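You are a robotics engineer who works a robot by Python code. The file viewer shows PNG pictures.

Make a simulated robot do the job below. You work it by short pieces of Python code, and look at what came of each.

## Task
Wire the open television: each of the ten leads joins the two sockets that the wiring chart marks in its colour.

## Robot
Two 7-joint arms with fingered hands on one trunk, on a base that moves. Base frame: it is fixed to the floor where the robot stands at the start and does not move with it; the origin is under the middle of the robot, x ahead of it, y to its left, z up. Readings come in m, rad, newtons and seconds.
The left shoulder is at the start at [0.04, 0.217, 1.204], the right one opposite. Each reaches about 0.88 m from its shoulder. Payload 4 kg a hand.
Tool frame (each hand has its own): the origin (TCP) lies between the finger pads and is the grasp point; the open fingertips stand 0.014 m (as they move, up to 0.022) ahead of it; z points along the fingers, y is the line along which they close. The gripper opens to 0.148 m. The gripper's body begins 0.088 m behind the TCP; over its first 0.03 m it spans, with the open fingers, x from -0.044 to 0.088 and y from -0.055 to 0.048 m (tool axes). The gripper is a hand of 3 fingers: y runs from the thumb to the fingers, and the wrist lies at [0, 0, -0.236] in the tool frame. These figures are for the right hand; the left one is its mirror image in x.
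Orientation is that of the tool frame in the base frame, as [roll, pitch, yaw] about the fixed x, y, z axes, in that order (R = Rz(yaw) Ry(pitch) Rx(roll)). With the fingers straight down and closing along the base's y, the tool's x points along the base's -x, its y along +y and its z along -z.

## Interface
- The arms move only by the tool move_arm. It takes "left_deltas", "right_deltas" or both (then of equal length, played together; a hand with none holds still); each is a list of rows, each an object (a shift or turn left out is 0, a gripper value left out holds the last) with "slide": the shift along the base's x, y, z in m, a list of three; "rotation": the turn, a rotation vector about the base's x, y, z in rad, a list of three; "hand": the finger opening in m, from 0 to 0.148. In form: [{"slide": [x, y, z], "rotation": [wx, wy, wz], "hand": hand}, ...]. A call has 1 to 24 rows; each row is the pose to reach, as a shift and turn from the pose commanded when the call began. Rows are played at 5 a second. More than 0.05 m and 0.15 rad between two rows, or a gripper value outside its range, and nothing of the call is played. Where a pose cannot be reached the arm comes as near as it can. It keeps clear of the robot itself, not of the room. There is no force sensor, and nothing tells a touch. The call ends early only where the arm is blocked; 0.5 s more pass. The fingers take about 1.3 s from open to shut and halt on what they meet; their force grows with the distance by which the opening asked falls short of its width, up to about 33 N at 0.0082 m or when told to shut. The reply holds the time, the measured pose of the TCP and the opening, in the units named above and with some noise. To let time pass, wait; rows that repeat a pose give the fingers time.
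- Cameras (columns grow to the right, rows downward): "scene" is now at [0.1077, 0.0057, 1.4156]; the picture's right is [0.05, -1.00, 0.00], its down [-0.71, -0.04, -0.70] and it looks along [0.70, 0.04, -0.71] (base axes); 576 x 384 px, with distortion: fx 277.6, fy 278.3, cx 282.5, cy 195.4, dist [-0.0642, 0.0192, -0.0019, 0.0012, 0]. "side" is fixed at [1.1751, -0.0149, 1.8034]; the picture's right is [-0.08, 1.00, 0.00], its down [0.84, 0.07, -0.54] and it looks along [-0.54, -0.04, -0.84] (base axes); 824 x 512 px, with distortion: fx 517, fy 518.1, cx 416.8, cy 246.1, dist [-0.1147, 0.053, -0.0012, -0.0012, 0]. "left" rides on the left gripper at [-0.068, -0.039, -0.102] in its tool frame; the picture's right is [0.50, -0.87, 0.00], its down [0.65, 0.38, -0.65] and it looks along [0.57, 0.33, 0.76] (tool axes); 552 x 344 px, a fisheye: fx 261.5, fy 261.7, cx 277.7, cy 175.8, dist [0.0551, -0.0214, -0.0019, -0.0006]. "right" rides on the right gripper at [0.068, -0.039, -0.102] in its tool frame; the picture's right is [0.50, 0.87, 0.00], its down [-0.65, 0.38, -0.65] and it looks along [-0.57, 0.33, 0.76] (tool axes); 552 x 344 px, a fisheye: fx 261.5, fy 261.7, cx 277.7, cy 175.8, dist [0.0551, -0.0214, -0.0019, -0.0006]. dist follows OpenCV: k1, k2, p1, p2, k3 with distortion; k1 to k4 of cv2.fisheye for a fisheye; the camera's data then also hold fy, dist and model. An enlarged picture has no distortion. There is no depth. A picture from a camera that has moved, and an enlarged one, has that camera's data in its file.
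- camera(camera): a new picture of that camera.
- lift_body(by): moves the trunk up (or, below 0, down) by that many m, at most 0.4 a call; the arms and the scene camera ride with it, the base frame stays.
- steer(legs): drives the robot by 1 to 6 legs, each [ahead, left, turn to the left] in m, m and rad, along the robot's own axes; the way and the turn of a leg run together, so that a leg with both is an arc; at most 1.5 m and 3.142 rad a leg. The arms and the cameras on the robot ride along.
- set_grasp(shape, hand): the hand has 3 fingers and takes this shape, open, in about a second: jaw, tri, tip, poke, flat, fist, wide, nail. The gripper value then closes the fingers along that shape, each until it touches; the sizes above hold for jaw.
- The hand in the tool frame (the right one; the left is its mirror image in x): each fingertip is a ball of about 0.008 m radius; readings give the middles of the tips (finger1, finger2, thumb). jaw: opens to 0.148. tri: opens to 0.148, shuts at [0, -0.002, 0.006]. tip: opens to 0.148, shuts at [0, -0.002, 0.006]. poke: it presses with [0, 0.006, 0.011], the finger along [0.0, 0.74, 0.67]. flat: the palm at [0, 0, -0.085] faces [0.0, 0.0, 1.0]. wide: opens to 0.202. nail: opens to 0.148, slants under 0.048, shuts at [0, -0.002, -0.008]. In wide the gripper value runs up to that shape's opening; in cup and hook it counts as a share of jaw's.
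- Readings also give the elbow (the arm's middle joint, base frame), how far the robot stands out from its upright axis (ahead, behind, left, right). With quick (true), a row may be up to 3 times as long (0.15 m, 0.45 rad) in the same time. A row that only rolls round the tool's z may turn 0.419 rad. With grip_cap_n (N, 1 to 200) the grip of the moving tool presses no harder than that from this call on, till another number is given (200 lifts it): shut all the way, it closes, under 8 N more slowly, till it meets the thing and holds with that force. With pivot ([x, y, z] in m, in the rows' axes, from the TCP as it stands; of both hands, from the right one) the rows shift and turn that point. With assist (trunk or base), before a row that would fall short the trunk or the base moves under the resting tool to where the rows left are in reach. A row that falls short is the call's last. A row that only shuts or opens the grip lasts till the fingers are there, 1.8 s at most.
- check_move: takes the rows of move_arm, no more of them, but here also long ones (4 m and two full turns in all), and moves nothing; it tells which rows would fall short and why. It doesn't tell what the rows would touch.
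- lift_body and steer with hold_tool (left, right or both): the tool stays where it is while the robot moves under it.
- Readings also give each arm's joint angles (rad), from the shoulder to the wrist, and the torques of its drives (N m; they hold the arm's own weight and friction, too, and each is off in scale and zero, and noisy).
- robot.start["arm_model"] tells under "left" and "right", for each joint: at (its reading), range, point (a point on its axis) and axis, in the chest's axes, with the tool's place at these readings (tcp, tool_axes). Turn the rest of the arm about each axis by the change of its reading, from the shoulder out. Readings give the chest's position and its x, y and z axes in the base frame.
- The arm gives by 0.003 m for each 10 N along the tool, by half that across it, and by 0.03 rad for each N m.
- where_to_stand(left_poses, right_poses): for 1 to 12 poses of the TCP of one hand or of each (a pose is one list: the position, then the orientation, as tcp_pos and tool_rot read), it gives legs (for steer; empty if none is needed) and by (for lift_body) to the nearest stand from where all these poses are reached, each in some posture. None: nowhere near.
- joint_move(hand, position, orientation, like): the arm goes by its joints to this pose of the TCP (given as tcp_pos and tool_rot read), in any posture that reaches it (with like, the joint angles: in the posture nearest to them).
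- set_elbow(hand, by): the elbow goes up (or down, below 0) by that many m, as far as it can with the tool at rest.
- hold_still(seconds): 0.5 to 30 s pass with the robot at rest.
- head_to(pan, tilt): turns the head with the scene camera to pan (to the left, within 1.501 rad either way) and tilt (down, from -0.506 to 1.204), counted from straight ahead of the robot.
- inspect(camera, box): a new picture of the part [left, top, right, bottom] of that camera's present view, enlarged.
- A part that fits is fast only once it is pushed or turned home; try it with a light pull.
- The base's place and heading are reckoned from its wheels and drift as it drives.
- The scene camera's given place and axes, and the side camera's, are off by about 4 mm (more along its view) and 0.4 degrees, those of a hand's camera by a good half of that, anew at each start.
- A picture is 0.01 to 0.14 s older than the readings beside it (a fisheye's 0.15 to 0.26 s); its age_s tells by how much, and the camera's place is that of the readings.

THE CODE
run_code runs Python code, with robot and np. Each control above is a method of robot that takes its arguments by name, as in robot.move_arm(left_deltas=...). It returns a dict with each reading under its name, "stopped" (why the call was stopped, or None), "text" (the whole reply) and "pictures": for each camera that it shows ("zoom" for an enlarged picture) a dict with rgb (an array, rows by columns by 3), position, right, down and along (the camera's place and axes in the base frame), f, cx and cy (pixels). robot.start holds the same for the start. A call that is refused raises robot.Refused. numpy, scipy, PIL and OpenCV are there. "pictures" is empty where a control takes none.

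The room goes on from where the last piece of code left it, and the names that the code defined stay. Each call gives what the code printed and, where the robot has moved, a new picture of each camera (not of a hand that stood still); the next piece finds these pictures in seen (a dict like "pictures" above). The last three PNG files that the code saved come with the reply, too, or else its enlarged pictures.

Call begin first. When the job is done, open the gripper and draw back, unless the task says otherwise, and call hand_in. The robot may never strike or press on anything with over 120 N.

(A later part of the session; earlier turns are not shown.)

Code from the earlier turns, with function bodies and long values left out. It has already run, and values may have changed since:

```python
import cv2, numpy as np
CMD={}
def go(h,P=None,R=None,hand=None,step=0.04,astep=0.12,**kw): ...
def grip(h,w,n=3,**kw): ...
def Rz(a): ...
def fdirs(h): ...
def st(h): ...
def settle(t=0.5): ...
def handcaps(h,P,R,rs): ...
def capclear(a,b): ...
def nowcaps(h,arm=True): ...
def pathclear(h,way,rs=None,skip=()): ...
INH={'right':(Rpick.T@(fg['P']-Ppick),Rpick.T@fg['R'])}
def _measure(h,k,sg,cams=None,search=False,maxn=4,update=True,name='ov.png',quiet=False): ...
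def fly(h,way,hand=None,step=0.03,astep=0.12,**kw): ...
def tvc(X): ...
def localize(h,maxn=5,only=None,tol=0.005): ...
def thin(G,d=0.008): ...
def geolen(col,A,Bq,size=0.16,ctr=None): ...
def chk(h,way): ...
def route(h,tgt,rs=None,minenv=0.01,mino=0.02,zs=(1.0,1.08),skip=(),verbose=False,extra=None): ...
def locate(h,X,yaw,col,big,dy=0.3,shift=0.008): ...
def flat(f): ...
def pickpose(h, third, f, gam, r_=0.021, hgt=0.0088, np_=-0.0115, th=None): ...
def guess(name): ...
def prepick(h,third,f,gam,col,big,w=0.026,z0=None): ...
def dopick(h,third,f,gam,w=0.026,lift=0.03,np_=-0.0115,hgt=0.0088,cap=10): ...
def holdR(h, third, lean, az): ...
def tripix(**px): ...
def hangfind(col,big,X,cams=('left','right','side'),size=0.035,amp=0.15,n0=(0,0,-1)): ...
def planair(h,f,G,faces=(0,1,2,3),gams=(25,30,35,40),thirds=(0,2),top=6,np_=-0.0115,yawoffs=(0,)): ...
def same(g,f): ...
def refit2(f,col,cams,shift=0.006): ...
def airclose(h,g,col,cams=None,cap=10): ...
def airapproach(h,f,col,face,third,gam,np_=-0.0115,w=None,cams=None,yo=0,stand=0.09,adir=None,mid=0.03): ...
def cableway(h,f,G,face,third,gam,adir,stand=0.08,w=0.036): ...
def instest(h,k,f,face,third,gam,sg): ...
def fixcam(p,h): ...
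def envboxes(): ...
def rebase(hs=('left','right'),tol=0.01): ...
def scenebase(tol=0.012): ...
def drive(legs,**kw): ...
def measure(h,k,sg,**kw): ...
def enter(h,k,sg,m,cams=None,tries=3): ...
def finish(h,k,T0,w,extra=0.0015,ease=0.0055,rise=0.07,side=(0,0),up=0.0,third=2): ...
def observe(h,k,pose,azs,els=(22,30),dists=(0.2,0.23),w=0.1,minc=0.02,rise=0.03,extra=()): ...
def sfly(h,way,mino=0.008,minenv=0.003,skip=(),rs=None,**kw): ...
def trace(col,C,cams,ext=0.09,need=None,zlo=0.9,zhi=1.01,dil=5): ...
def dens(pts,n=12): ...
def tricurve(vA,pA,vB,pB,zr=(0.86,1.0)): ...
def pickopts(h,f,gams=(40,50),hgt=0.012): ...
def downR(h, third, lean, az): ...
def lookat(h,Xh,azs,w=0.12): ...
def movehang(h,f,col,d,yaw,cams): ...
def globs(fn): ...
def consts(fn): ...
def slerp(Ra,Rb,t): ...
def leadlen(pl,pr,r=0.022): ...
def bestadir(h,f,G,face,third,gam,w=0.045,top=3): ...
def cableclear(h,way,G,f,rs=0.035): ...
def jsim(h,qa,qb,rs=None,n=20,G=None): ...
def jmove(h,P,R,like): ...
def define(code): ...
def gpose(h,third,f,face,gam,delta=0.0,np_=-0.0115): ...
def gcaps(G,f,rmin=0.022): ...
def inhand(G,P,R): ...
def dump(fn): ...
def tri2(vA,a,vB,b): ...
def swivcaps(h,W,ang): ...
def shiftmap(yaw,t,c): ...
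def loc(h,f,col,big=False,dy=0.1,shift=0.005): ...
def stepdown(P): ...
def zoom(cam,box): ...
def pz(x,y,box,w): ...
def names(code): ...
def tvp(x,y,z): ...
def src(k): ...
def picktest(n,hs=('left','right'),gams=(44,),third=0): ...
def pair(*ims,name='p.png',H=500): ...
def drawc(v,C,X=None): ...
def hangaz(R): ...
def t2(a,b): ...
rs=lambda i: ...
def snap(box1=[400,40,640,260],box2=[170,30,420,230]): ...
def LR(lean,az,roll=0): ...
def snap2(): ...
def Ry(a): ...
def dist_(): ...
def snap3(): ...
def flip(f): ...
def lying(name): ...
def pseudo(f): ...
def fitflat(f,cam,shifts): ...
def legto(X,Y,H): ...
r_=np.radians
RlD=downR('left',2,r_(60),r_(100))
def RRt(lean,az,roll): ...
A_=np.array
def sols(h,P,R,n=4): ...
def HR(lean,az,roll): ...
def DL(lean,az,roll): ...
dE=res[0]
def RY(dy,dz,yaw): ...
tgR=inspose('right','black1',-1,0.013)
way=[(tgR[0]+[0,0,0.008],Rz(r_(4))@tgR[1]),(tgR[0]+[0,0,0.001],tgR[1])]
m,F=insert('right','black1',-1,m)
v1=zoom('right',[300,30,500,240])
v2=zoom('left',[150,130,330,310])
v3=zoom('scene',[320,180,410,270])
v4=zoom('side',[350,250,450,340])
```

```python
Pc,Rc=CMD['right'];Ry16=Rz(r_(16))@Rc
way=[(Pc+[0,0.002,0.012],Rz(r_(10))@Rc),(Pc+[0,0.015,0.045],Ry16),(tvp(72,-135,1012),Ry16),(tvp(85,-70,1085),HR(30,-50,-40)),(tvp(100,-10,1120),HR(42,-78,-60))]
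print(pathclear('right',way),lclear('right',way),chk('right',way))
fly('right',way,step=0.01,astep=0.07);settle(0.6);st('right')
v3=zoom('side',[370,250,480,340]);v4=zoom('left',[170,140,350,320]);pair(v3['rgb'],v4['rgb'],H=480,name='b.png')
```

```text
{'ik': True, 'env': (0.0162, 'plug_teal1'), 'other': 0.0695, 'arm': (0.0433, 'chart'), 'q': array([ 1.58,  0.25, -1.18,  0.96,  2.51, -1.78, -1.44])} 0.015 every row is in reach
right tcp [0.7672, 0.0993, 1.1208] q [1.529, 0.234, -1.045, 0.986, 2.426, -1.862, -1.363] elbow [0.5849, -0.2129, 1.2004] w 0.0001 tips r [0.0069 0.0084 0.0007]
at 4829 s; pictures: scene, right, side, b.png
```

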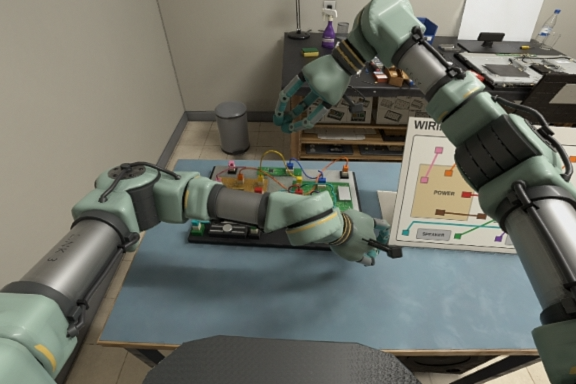

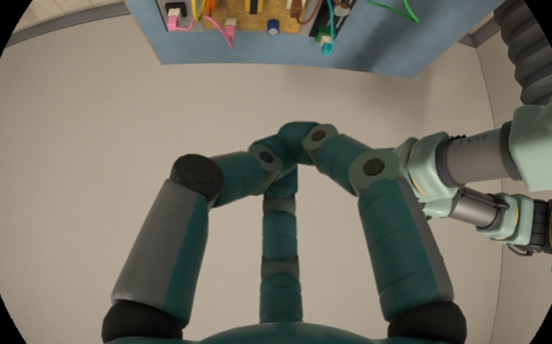

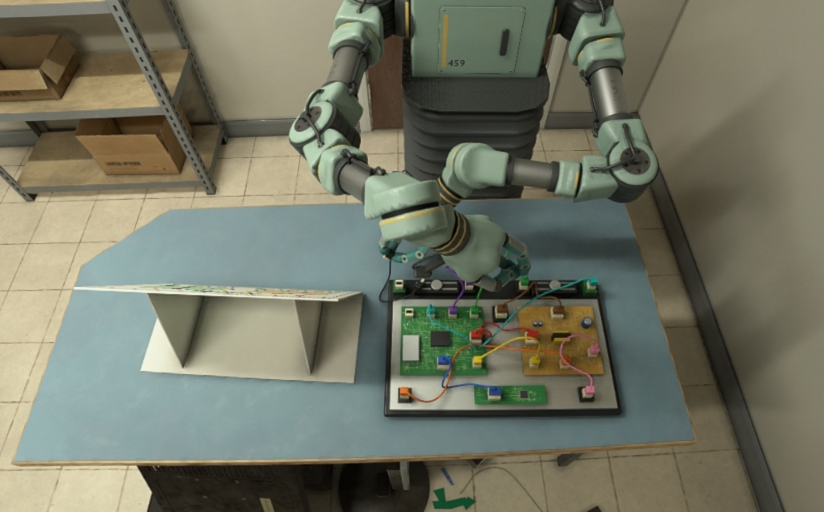

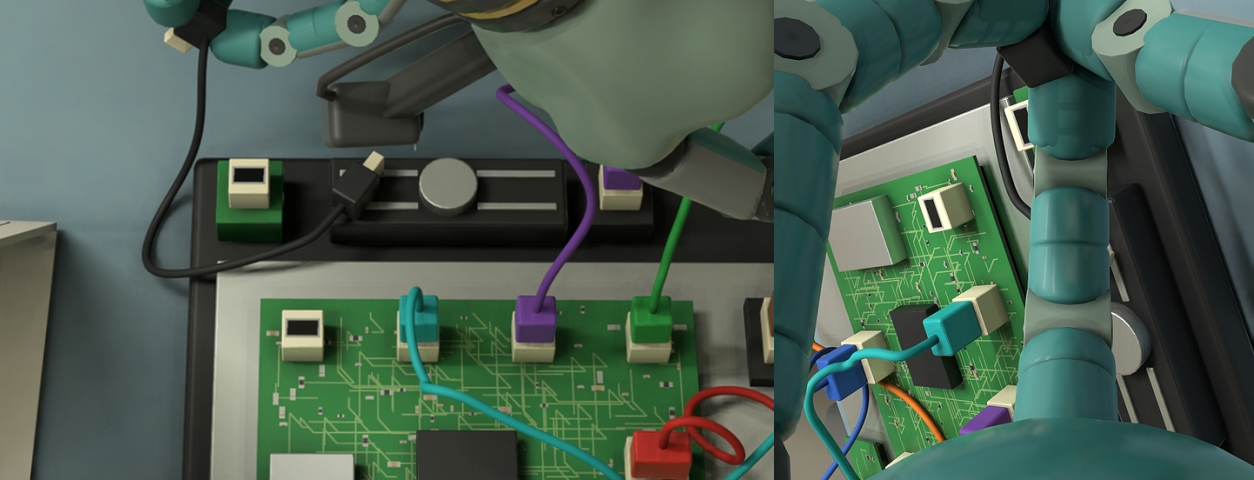

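```python
way=[(A_([0.73,-0.03,1.16]),HR(48,-90,-35)),(A_([0.63,-0.18,1.16]),HR(52,-115,-10)),(A_([0.54,-0.25,1.10]),HR(52,-140,0))]
print(pathclear('right',way),lclear('right',way),chk('right',way))
```

```text
{'ik': False, 'env': (0.0812, 'chart'), 'other': 0.1066, 'arm': (0.1276, 'chart'), 'q': array([ 1.35,  1.83, -1.17,  2.48,  1.96, -0.86,  0.27])} 0.126 right hand would fall short: row 3 (row 3: joint 4 at its end (1 is at the shoulder); short by 0.01 m and 0.035 rad; the last pose is in reach with the trunk moved by -0.05 m; with assist the robot looks for a place from which the rows are in reach)
at 4831 s; pictures: scene, side
```

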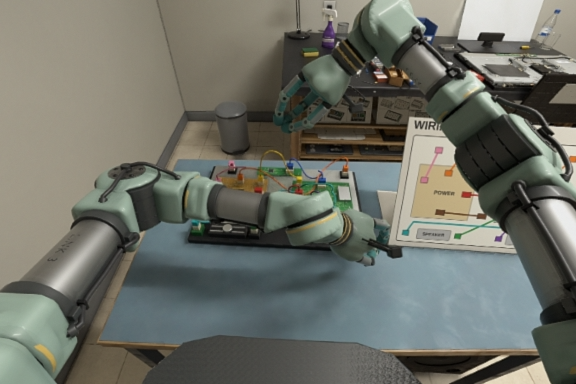

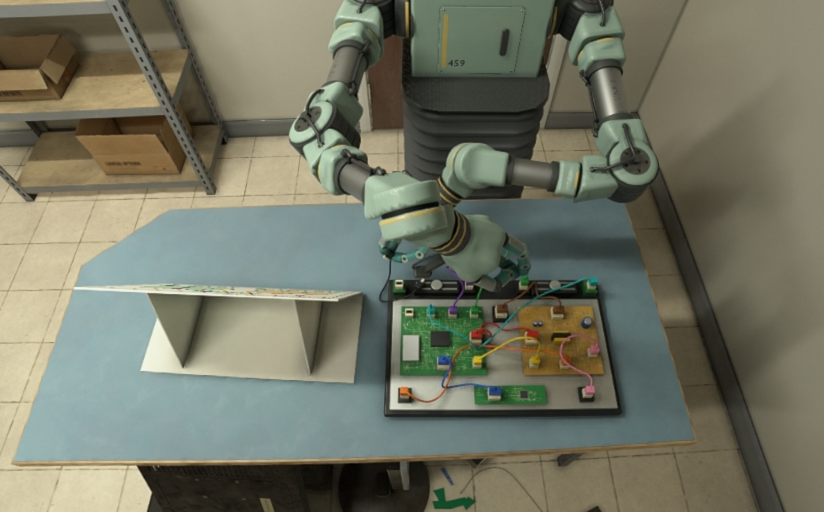

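```python
way=[(A_([0.73,-0.03,1.16]),HR(48,-90,-35)),(A_([0.66,-0.17,1.16]),HR(45,-105,-10)),(A_([0.63,-0.22,1.12]),HR(38,-125,0))]
c_=pathclear('right',way);print(c_,lclear('right',way));k_=chk('right',way);print(k_)
if c_['ik'] and k_.startswith('every') and c_['env'][0]>0.04 and c_['arm'][0]>0.04:
    fly('right',way,step=0.02,astep=0.1);grip('right',0.04,n=2,grip_cap_n=10);settle(0.5);st('right')
    wl=[(tvp(-25,-205,975),DL(48,115,80)),(tvp(5,-190,1030),DL(52,108,55)),(tvp(10,-170,1085),DL(56,103,25))]
    print(pathclear('left',wl),lclear('left',wl),chk('left',wl))
```

```text
{'ik': True, 'env': (0.0812, 'chart'), 'other': 0.1132, 'arm': (0.1276, 'chart'), 'q': array([ 1.62,  1.34, -1.24,  2.12,  2.24, -1.45,  0.36])} 0.126
every row is in reach
right tcp [0.6285, -0.2206, 1.1197] q [1.536, 1.354, -1.176, 2.14, 2.218, -1.438, 0.351] elbow [0.3545, -0.5275, 1.2221] w 0.0397 tips r [0.0279 0.0277 0.0281]
{'ik': True, 'env': (0.0372, 'black2'), 'other': 0.0686, 'arm': (0.1339, 'plug_teal2'), 'q': array([ 1.2 ,  0.26, -1.  ,  1.69, -2.09,  1.28, -0.98])} 0.04 every row is in reach
at 4842 s; pictures: scene, right, side
```

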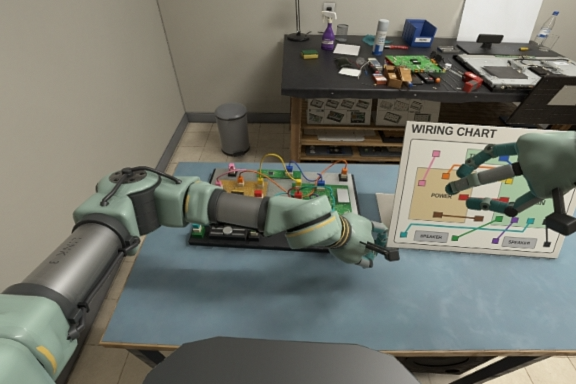

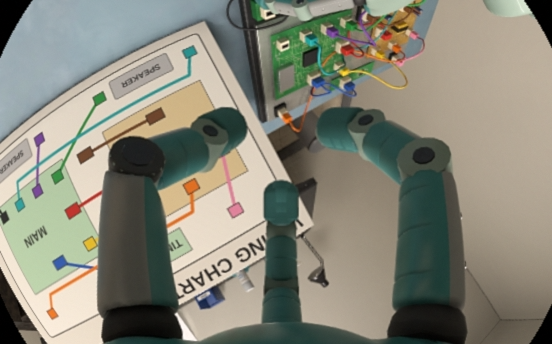

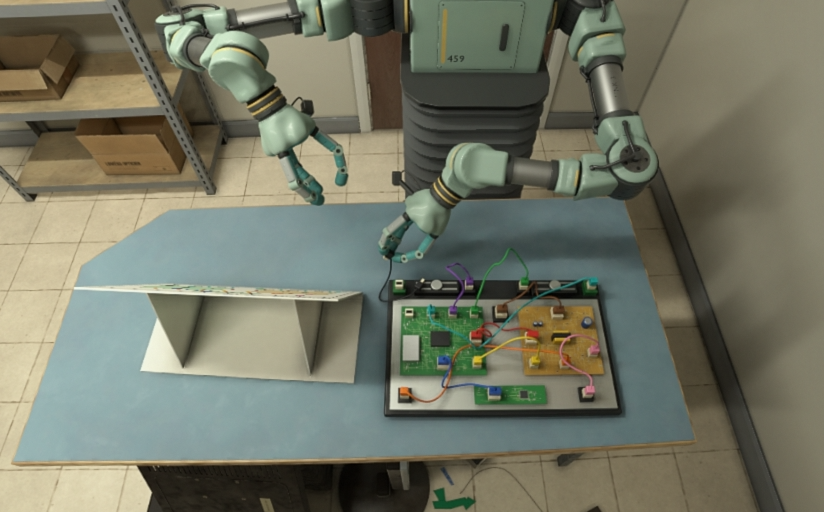

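```python
setsh()
fly('left',wl[:2],step=0.01,astep=0.07);settle(0.6);st('left');print(tipsin('left'))
v3=zoom('side',[350,210,480,330]);v4=zoom('scene',[300,140,410,260]);pair(v3['rgb'],v4['rgb'],H=480,name='b.png')
```

```text
left tcp [0.6851, -0.0872, 1.0298] q [1.211, 0.246, -1.178, 1.73, -2.229, 1.171, -1.265] elbow [0.5173, 0.3358, 1.0939] w 0.0069 tips r [0.0134 0.0122 0.0047]
[[ -0.  -12.1 -11.5]
 [ -0.3  11.9 -11.2]
 [  8.8   0.7  -9.7]]
at 4847 s; pictures: scene, left, side, b.png
```

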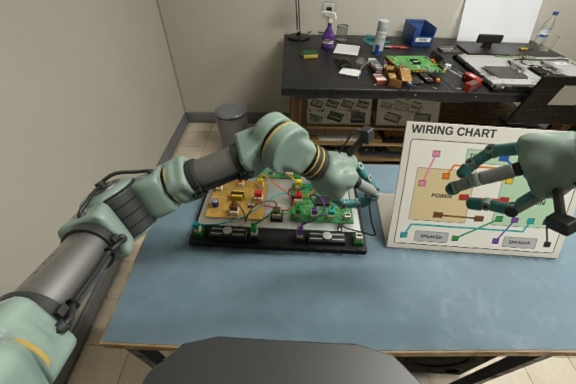

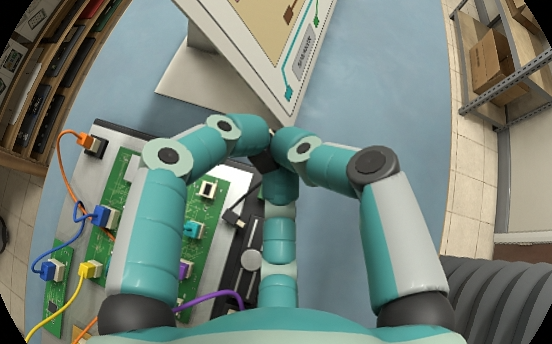

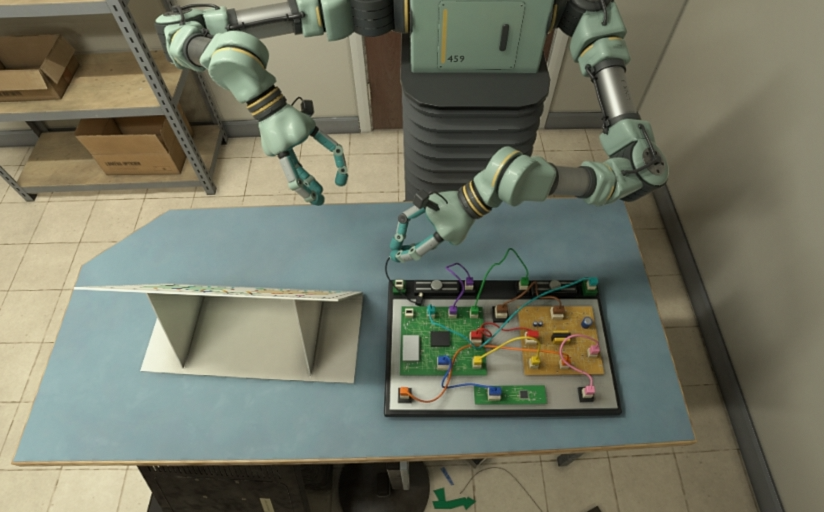

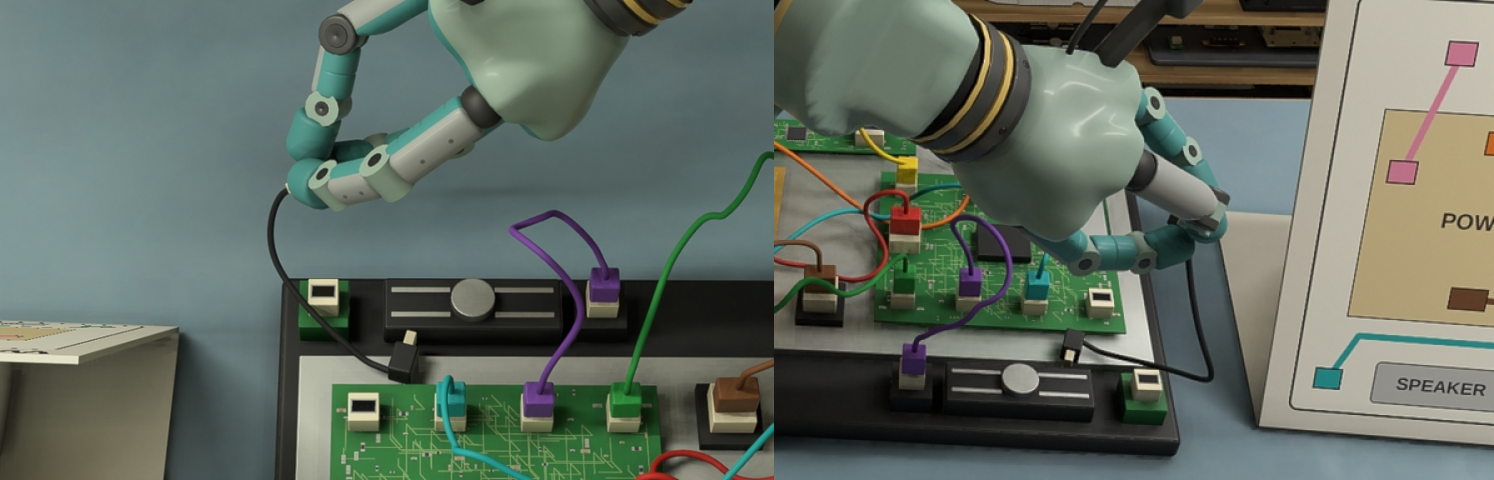

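```python
wl=[(tvp(18,-175,1085),DL(56,103,25)),(tvp(20,-170,1140),DL(58,100,5)),(tvp(15,-165,1220),DL(60,100,0))]
print(pathclear('left',wl),lclear('left',wl),chk('left',wl))
fly('left',wl,step=0.01,astep=0.07);settle(1.5);st('left');print(tipsin('left'))
v3=zoom('side',[340,170,480,330]);v4=zoom('scene',[280,70,430,250]);pair(v3['rgb'],v4['rgb'],H=480,name='b.png')
```

```text
{'ik': True, 'env': (0.0921, 'chart'), 'other': 0.1055, 'arm': (0.1433, 'plug_teal2'), 'q': array([ 1.39,  0.2 , -0.84,  1.57, -1.97,  1.46, -0.64])} 0.054 every row is in reach
left tcp [0.6923, -0.0639, 1.2205] q [1.391, 0.195, -0.829, 1.581, -1.991, 1.471, -0.63] elbow [0.5383, 0.3283, 1.1667] w 0.0069 tips r [0.0134 0.0122 0.0047]
[[ -0.  -12.1 -11.5]
 [ -0.3  11.9 -11.2]
 [  8.8   0.7  -9.7]]
at 4855 s; pictures: scene, left, side, b.png
```

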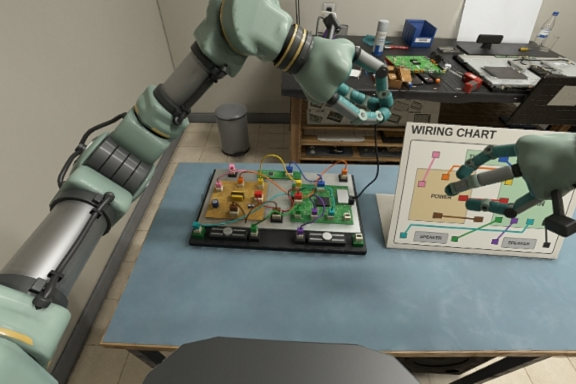

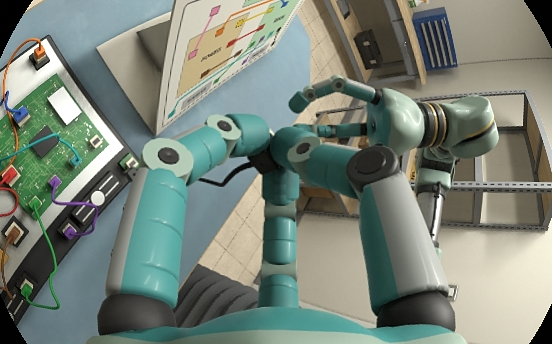

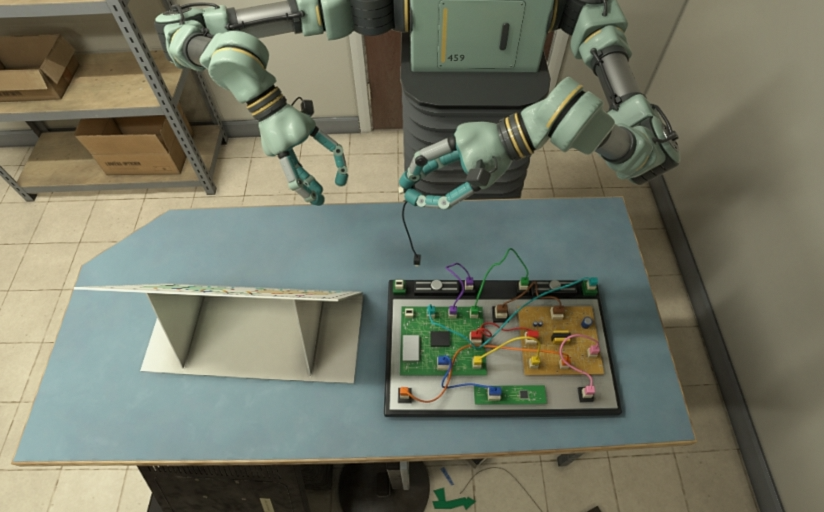

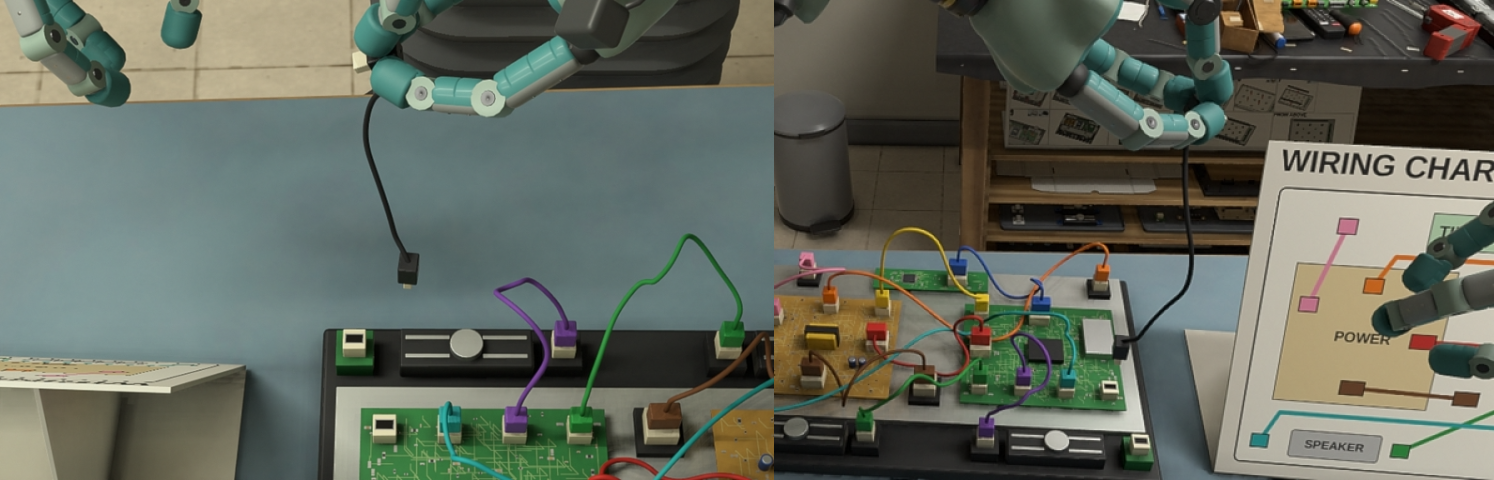

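```python
wl=[(A_([0.69,-0.02,1.29]),RlD),(A_([0.69,0.09,1.30]),RlD)]
print(pathclear('left',wl),chk('left',wl))
sfly('left',wl,step=0.012);settle(2.5);st('left')
vS=zoom('side',[450,140,570,265]);vC=zoom('scene',[220,45,350,185]);pair(vS['rgb'],vC['rgb'],H=600)
```

```text
{'ik': True, 'env': (0.1925, 'chart'), 'other': 0.1632, 'arm': (0.2113, 'plug_teal2'), 'q': array([ 1.52,  0.47, -0.72,  1.49, -1.77,  1.71, -0.89])} every row is in reach
left tcp [0.6906, 0.0896, 1.3009] q [1.539, 0.468, -0.728, 1.501, -1.772, 1.709, -0.862] elbow [0.5055, 0.4223, 1.2217] w 0.0069 tips r [0.0134 0.0122 0.0049]
at 4862 s; pictures: scene, left, side, p.png
```

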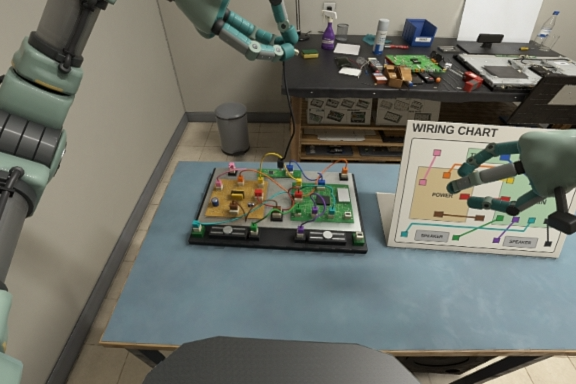

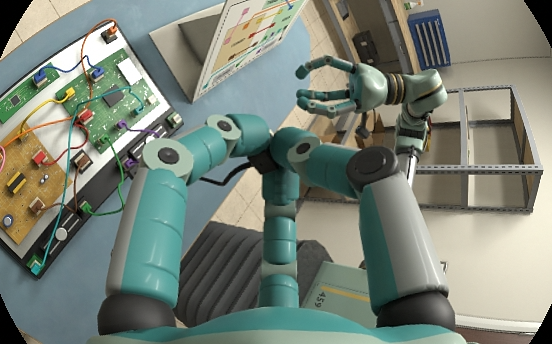

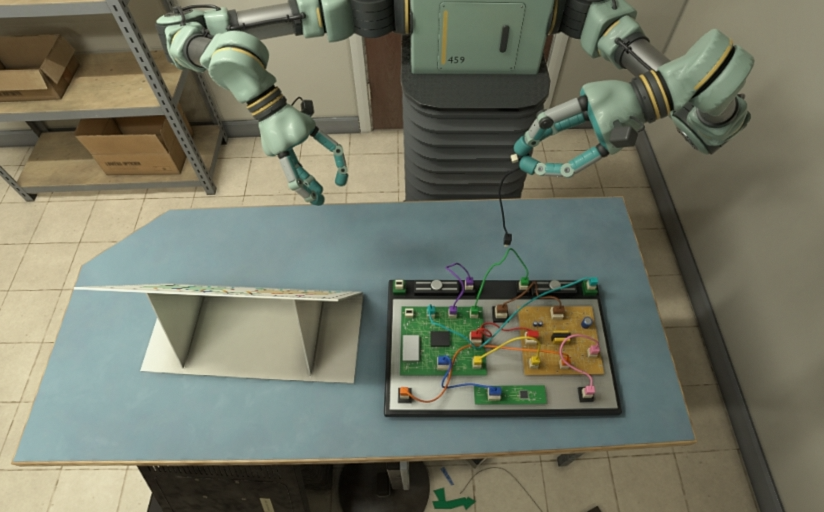

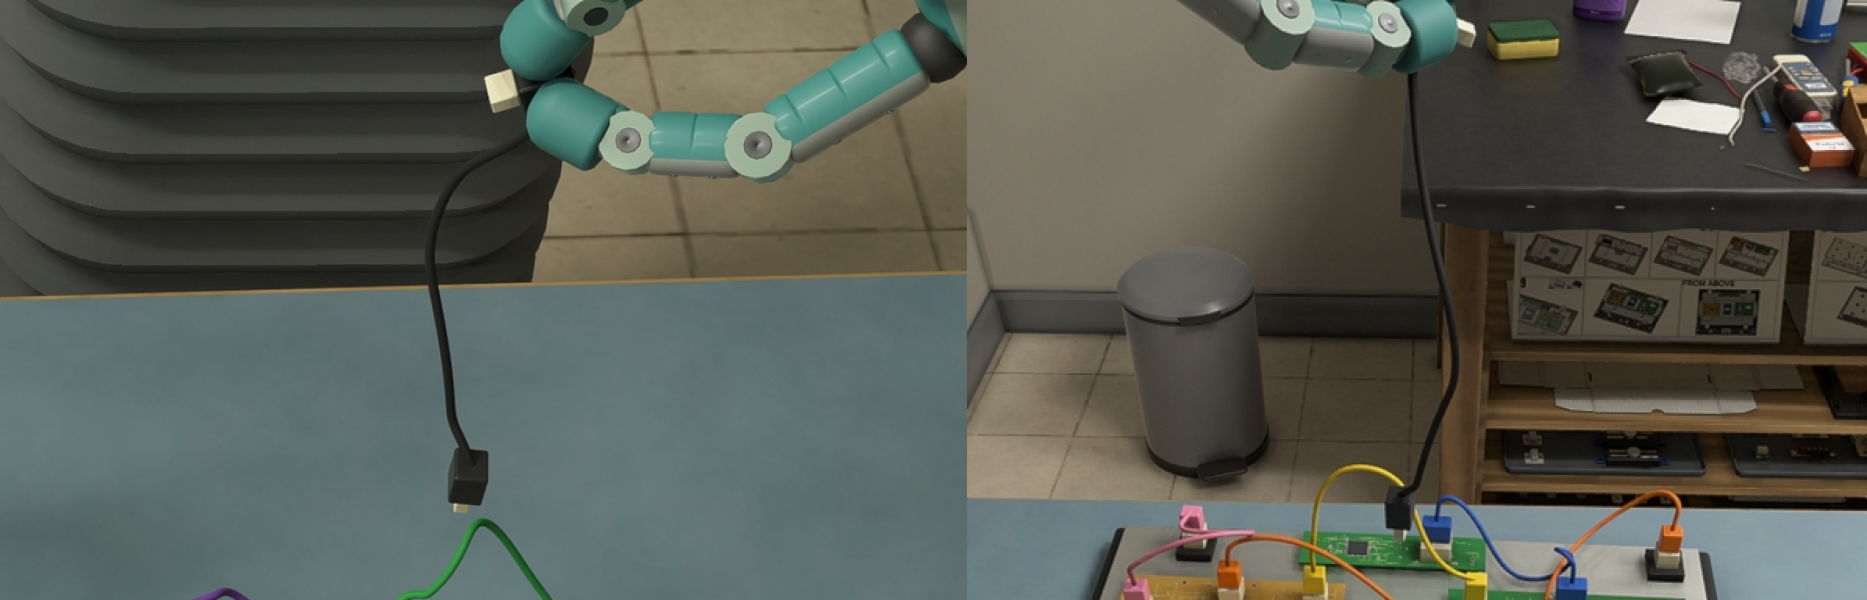

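```python
X0=np.array(tripix(side=(507.5,239),scene=(281,164)))
fA=findhang('black',X0,amp=0.4)
pa=np.array([(472,455),(455,420),(447,370),(438,300),(432,250),(442,200),(475,163),(522,138)])/1.1742
pb=(np.array([(1401,494),(1415,478),(1428,440),(1447,395),(1455,350),(1442,280),(1422,190),(1413,75)])-[967,0])/1.5625
GA=tricurve2(vS,pa,vC,pb)
gtable('right',fA,GA,gams=(20,24,28,32),thirds=(2,))
```

```text
tri [0.6846 0.0954 1.0835] [0.1 0.1]
('right', 'side', 'scene')
P [0.6868 0.0955 1.076 ] n [-0.0033 -0.0207 -0.9998] w [-0.9995  0.0308  0.0026] inl 193/241 rms 0.055 [ 0.932   0.0967 -0.6526 -1.1442 -0.5023  0.5259  0.2107  0.4028  0.129 ]
length 0.199 [(16, -4, 1090), (14, -12, 1110), (10, -17, 1130), (0, -22, 1149), (-11, -25, 1167), (-15, -25, 1188), (-10, -21, 1210), (-1, -15, 1230), (9, -11, 1249), (24, -12, 1267)]
face 0 third 2 az  178   g20 cab -23.7 oth -19.5 gap 0  g24 cab -17.9 oth -7.0 gap 2  g28 cab -11.7 oth  6.8 gap 2  g32 cab -5.5 oth 21.2 gap 2
face 1 third 2 az   88   g20 cab 16.9 oth -55.0 gap 2  g24 cab 16.6 oth -47.0 gap 2  g28 cab 16.3 oth -35.3 gap 2  g32 cab 16.0 oth -21.2 gap 2
face 2 third 2 az   -2   g20 cab 16.2 oth -3.9 gap 2  g24 cab 15.8 oth  9.1 gap 2  g28 cab 15.5 oth 22.8 gap 2  g32 cab 15.2 oth 36.9 gap 2
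face 3 third 2 az  -91   g20 cab -10.1 oth  3.8 gap 1  g24 cab -10.0 oth 19.0 gap 2  g28 cab -5.9 oth 34.0 gap 2  g32 cab -2.4 oth 49.0 gap 2
at 4862 s; pictures: ov.png
```

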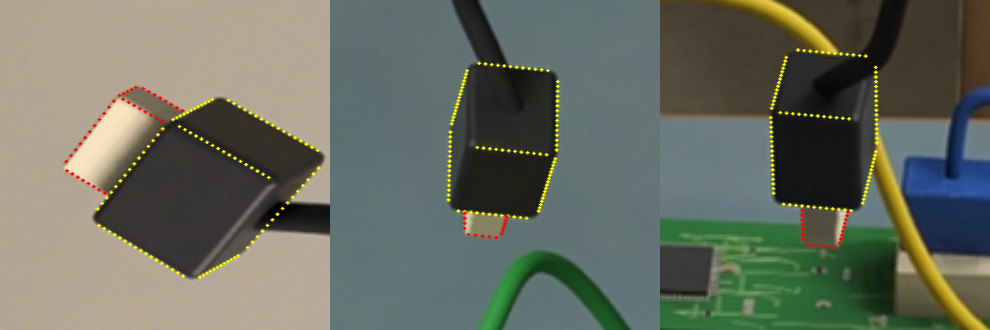

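```python
GC=linecaps(GA);oc=nowcaps('left')
for yw in (0,-12,12):
  f2=dict(fA,R=Rz(r_(yw))@fA['R'])
  for gm in (24,28,32):
    s=''
    for dl in (-18,-12,-6,0,6,12,18):
        P,R=gpose('right',2,f2,3,r_(gm),r_(dl));hc=handcaps('right',P,R,[0.028]*3)
        s+=' | d%d %4.1f/%3.0f g%d'%(dl,capclear(hc,GC)*1000,capclear(hc,oc)*1000,whichgap('right',P,R,GA))
    print(yw,gm,s)
```

```text
0 24  | d-18  0.5/ 39 g1 | d-12 -3.1/ 28 g1 | d-6 -7.6/ 21 g1 | d0 -10.0/ 19 g2 | d6 -10.0/ 23 g2 | d12 -14.8/ 31 g2 | d18 -16.9/ 41 g2
0 28  | d-18 -3.4/ 51 g1 | d-12 -7.9/ 41 g1 | d-6 -9.6/ 35 g2 | d0 -5.9/ 34 g2 | d6 -3.3/ 37 g2 | d12 -7.9/ 44 g2 | d18 -9.8/ 52 g2
0 32  | d-18 -7.2/ 62 g1 | d-12 -12.3/ 55 g2 | d-6 -7.7/ 50 g2 | d0 -2.4/ 49 g2 | d6  2.9/ 52 g2 | d12 -0.9/ 56 g2 | d18 -2.5/ 61 g2
-12 24  | d-18  2.9/ 39 g1 | d-12 -1.1/ 28 g1 | d-6 -7.0/ 22 g1 | d0 -10.8/ 21 g2 | d6 -17.9/ 24 g2 | d12 -22.0/ 30 g2 | d18 -22.7/ 37 g2
-12 28  | d-18 -1.8/ 51 g1 | d-12 -5.0/ 42 g1 | d-6 -12.0/ 36 g1 | d0 -5.6/ 36 g2 | d6 -11.5/ 38 g2 | d12 -15.4/ 43 g2 | d18 -16.1/ 51 g2
-12 32  | d-18 -6.5/ 64 g1 | d-12 -9.7/ 56 g2 | d-6 -8.9/ 51 g2 | d0 -1.8/ 51 g2 | d6 -5.3/ 52 g2 | d12 -8.5/ 56 g2 | d18 -9.0/ 60 g2
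12 24  | d-18 -3.0/ 38 g1 | d-12 -7.4/ 28 g1 | d-6 -10.0/ 20 g2 | d0 -8.4/ 18 g2 | d6 -1.9/ 22 g2 | d12 -6.8/ 30 g2 | d18 -9.4/ 41 g2
12 28  | d-18 -6.0/ 51 g1 | d-12 -9.1/ 41 g2 | d-6 -8.2/ 35 g2 | d0 -3.4/ 33 g2 | d6  2.1/ 36 g2 | d12  0.4/ 43 g2 | d18 -2.1/ 53 g2
12 32  | d-18 -10.0/ 60 g2 | d-12 -8.9/ 55 g2 | d-6 -5.0/ 50 g2 | d0  0.7/ 48 g2 | d6  6.4/ 50 g2 | d12  7.5/ 57 g2 | d18  5.4/ 61 g2
at 4862 s; pictures: none, as the robot has not moved
```

```python
dA=mkd('right',fA,GA,3,2,30,dl=7);print(dA['gap'],tvc(dA['so'][0]))
P,R=dA['pose'];gd=-fdirs('right')[2]
for t in (1,0.6,0.3,0.15,0):
    p=P+(dA['so'][0]-P)*t;print(t,round(capclear(handcaps('right',p,R,[0.028]*3),GC)*1000,1))
ok=tostand('right',dA,fA,GA);print(ok)
```

```text
2 [  13.8523  -77.778  1087.1999]
1 47.7
0.6 28.5
0.3 16.0
0.15 7.3
0 -1.1
1 lead 0.044 loops 0.079 True (0.1214, 'chart') 0.0953 (0.196, 'chart') True
right tcp [0.6863, 0.0258, 1.0858] q [1.576, 0.595, -1.304, 1.806, 2.107, -1.567, 0.192] elbow [0.5531, -0.339, 1.2211] w 0.0397 tips r [0.0279 0.0277 0.0281]
True
at 4868 s; pictures: scene, right, side
```

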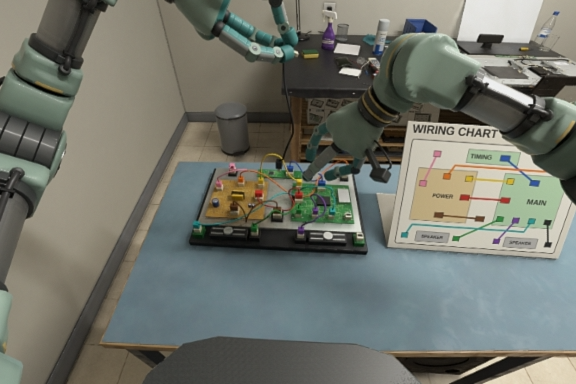

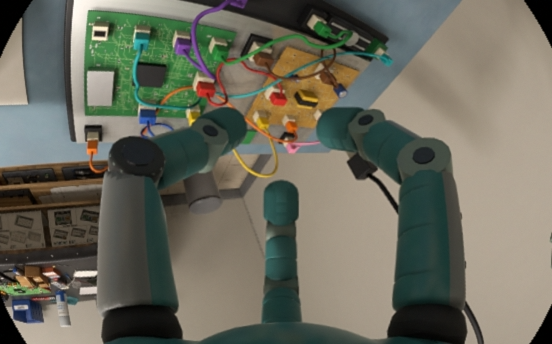

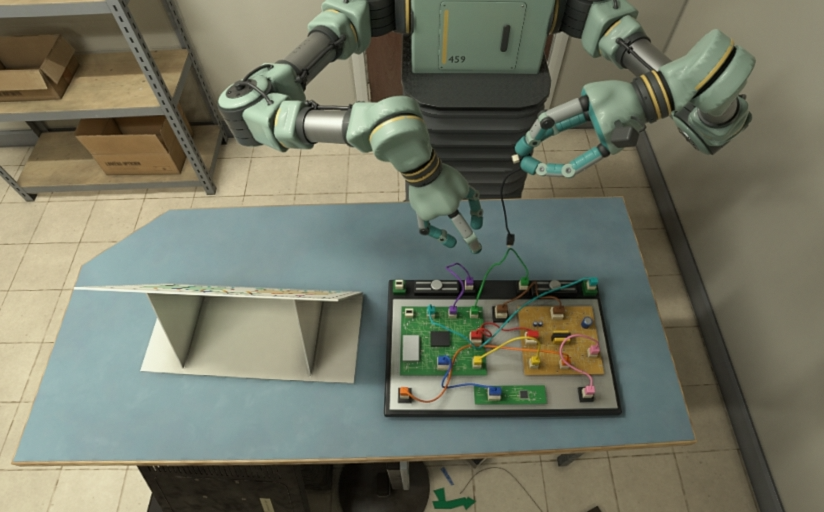

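```python
cams=('right','side')
for i in range(3):
    settle(1.5);f1=refit2(fA,'black',('right','side','scene'),shift=0.008)
fA=f1
gA=homein('right',fA,'black',2,3,r_(30),r_(7),cams,pre=tuple(dA['pre']),np_=-0.013);st('right')
```

```text
P [0.6865 0.1003 1.0767] n [-0.0044  0.0015 -1.    ] w [-0.9996  0.028   0.0044] inl 184/217 rms 0.049 [ 0.5  0.3  0.1 -0.5 -0.6  0.1  0.   0.3 -0.2]
P [0.6865 0.1003 1.0767] n [-0.0039  0.0015 -1.    ] w [-0.9996  0.0282  0.0039] inl 184/216 rms 0.049 [ 0.5  0.3  0.1 -0.5 -0.6  0.1  0.   0.3 -0.2]
P [0.6866 0.1003 1.0769] n [-0.0047  0.0014 -1.    ] w [-0.9996  0.0282  0.0047] inl 189/218 rms 0.050 [ 0.5  0.3  0.1 -0.5 -0.6  0.1  0.   0.3 -0.2]
P [0.6866 0.1008 1.0766] n [ 0.0022 -0.0039 -1.    ] w [-0.9997  0.026  -0.0023] inl 116/136 rms 0.047 [ 0.5  1.  -0.  -0.5 -1.   0. ]
P [0.6867 0.1002 1.0767] n [-0.0054 -0.009  -0.9999] w [-0.9998  0.0187  0.0053] inl 110/118 rms 0.039 [ 0.5  0.4 -0.3 -0.5 -0.4  0.3]
err tool mm [-2.2 -1.4 -0.3] rot 0.7
P [0.6864 0.1003 1.0762] n [-0.0047 -0.0059 -1.    ] w [-0.9999  0.0158  0.0047] inl 100/104 rms 0.036 [ 0.4  0.5 -0.2 -0.4 -0.5  0.2]
err tool mm [0.8 0.5 1.3] rot 0.8
right tcp [0.688, 0.09, 1.0915] q [1.597, 0.436, -1.323, 1.717, 2.054, -1.534, 0.25] elbow [0.5713, -0.2849, 1.2257] w 0.0397 tips r [0.0279 0.0277 0.0281]
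at 4878 s; pictures: scene, right, side, ov.png
```

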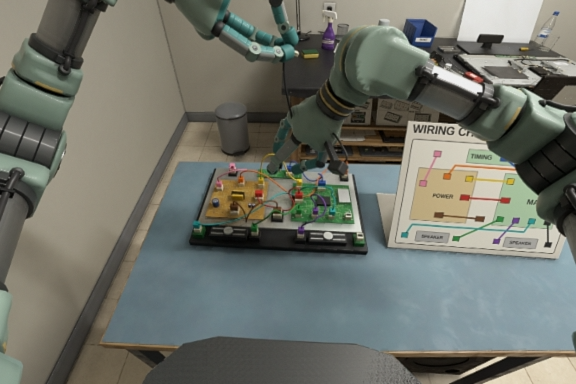

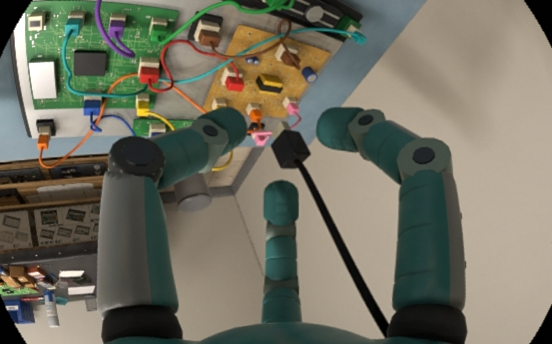

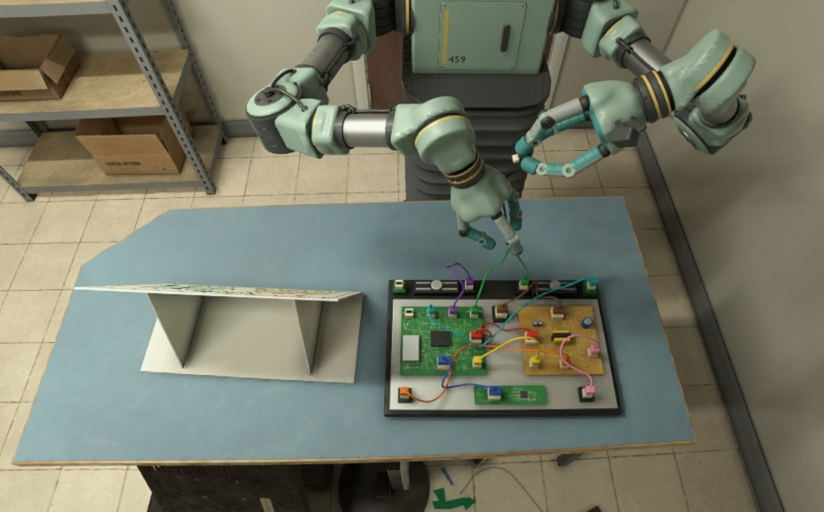

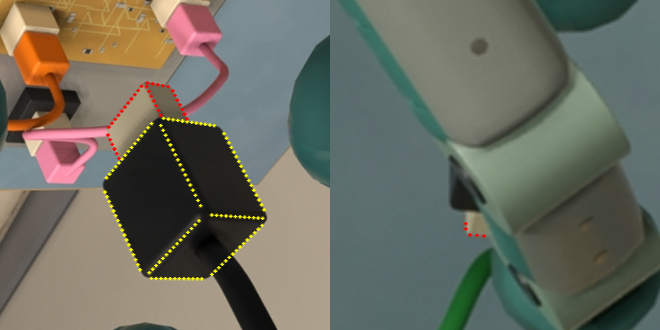

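```python
e,Rg,Rn=pincherr('right',2,gA,3,r_(30),r_(7),-0.013)
t=CMD['right'][1]@fdirs('right')[2];n=gA['R'][:,2];t=t-n*(t@n);t/=np.linalg.norm(t)
go('right',CMD['right'][0]+e-t*0.003,step=0.002);settle(0.8)
print(pincherr('right',2,gA,3,r_(30),r_(7),-0.013)[0]*1000)
print(seeing(gA['P'],('left','right','side','scene')))
gg=airclose('right',gA,'black',cams=('right','side','scene'));GAP['right']=2;THIRD['right']=2;st('right');print(tipsin('right'))
```

```text
[-0.6501  1.0659 -0.9506]
('right', 'scene')
0.0072
P [0.6827 0.1058 1.0817] n [-0.0509  0.3495 -0.9356] w [-0.9803 -0.1966 -0.0201] inl 37/67 rms 0.055 [ 0.059   0.2603  0.4776  0.      0.      0.     -0.208  -0.1597 -0.2689]
z in plug [-0.12 -0.2   0.97] tips [[-1.4, 7.8, -6.4], [2.8, -15.3, -10.2], [10.8, -2.8, -8.0]]
right tcp [0.6866, 0.096, 1.0917] q [1.597, 0.428, -1.325, 1.716, 2.049, -1.531, 0.257] elbow [0.5732, -0.2784, 1.2288] w 0.0072 tips r [0.0131 0.013  0.0049]
[[ -1.4   7.8  -6.4]
 [  2.8 -15.3 -10.2]
 [ 10.8  -2.8  -8. ]]
at 4884 s; pictures: scene, right, side, ov.png
```

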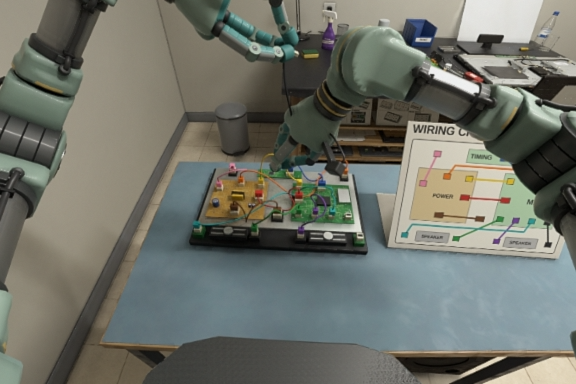

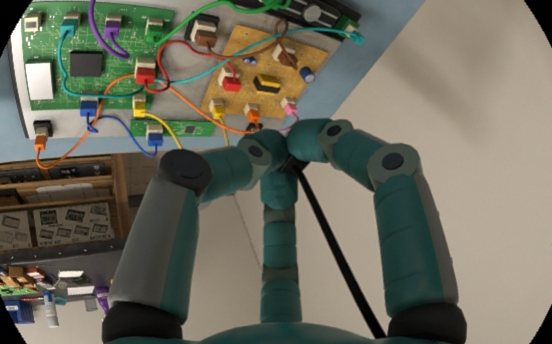

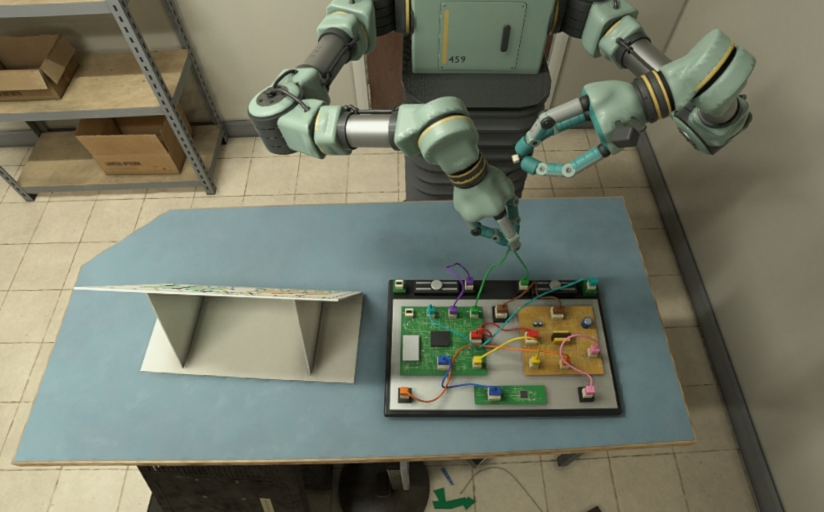

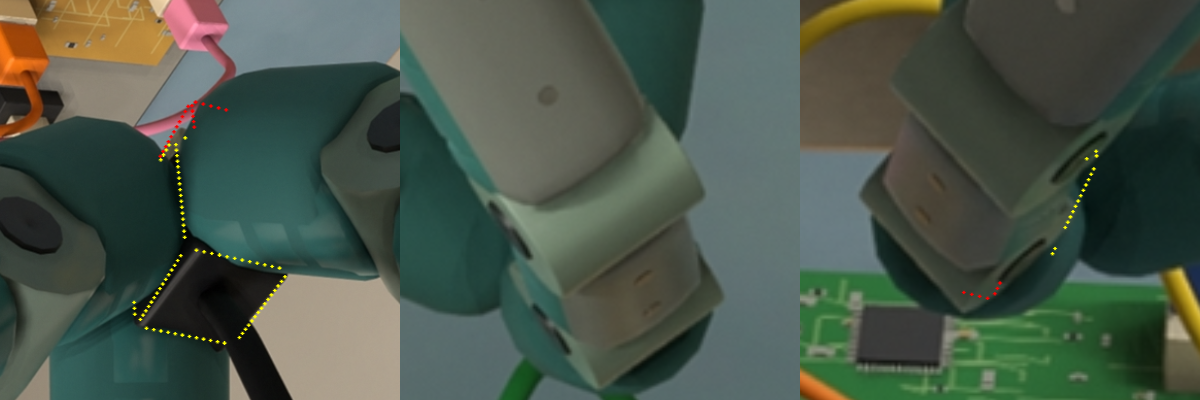

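```python
grip('right',0.0,n=1,grip_cap_n=8)
Pc,Rc=CMD['right'];way=[(Pc+[0,0.003,0.012],Rz(r_(-35))@Rc),(Pc+[0,0.005,0.018],Rz(r_(-70))@Rc)]
for w in way: print(gapang(CMD['left'],w))
c_=pathclear('right',way);print(c_,chk('right',way))
if c_['other']>0.015:
    fly('right',way,step=0.01,astep=0.08);settle(0.8)
    fh=dict(gA,P=CMD['right'][0]+CMD['right'][1]@INH['right'][0],R=CMD['right'][1]@INH['right'][1])
    gg=heldfit('right',fh,'black',('right','side'))
```

```text
(np.float64(0.23), [0, 36, 3, -56])
(np.float64(0.226), [2, 37, 0, -61])
{'ik': True, 'env': (0.1658, 'plug_purple2'), 'other': 0.0149, 'arm': (0.1979, 'chartbk'), 'q': array([ 1.98,  0.17, -1.75,  1.8 ,  1.91, -1.68,  1.9 ])} every row is in reach
at 4885 s; pictures: scene, side
```

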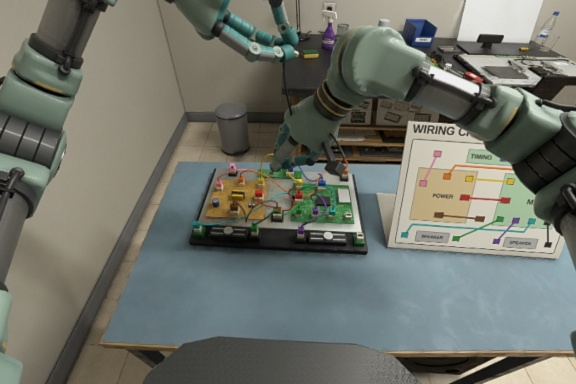

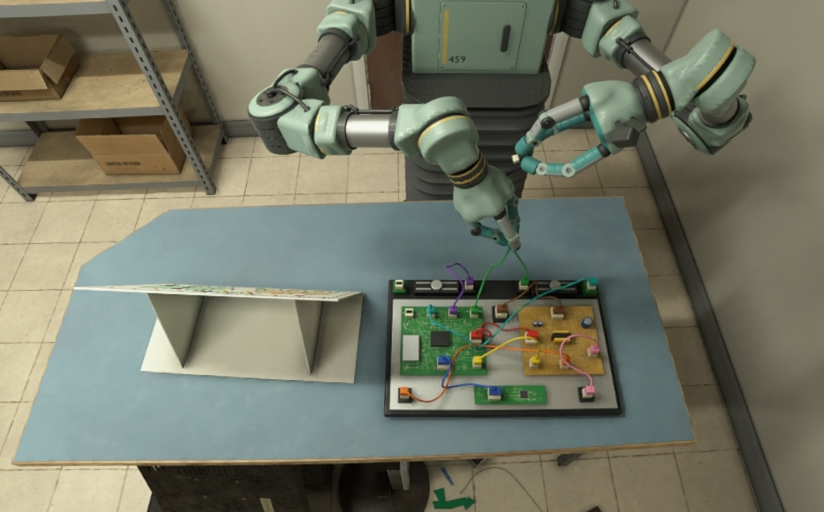

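```python
way=[(Pc+[0,0.003,0.008],HR(42,-125,0)),(Pc+[0,0.005,0.012],HR(45,-160,0))]
for w in way: print(gapang(CMD['left'],w))
c_=pathclear('right',way);print(c_,chk('right',way))
if c_['other']>0.02:
    fly('right',way,step=0.01,astep=0.08);settle(0.8)
    fh=dict(gA,P=CMD['right'][0]+CMD['right'][1]@INH['right'][0],R=CMD['right'][1]@INH['right'][1])
    gg=heldfit('right',fh,'black',('right','side'))
```

```text
(np.float64(0.232), [0, 39, -8, -40])
(np.float64(0.228), [-1, 39, -11, -41])
{'ik': True, 'env': (0.1638, 'plug_purple2'), 'other': 0.0483, 'arm': (0.1911, 'chartbk'), 'q': array([ 1.78,  0.29, -1.6 ,  2.06,  1.52, -1.78,  2.12])} every row is in reach
P [0.7017 0.1055 1.0991] n [ 0.5557  0.2389 -0.7963] w [-0.3364  0.9405  0.0474] inl 71/101 rms 0.067 [ 0.3699  1.4527  0.4375 -0.1894 -1.5504 -0.3488]
z in plug [-0.14 -0.03  0.99] tips [[5.9, 10.1, -9.1], [5.4, -12.7, -7.7], [15.9, -0.9, -7.6]]
at 4890 s; pictures: scene, right, side, ov.png
```

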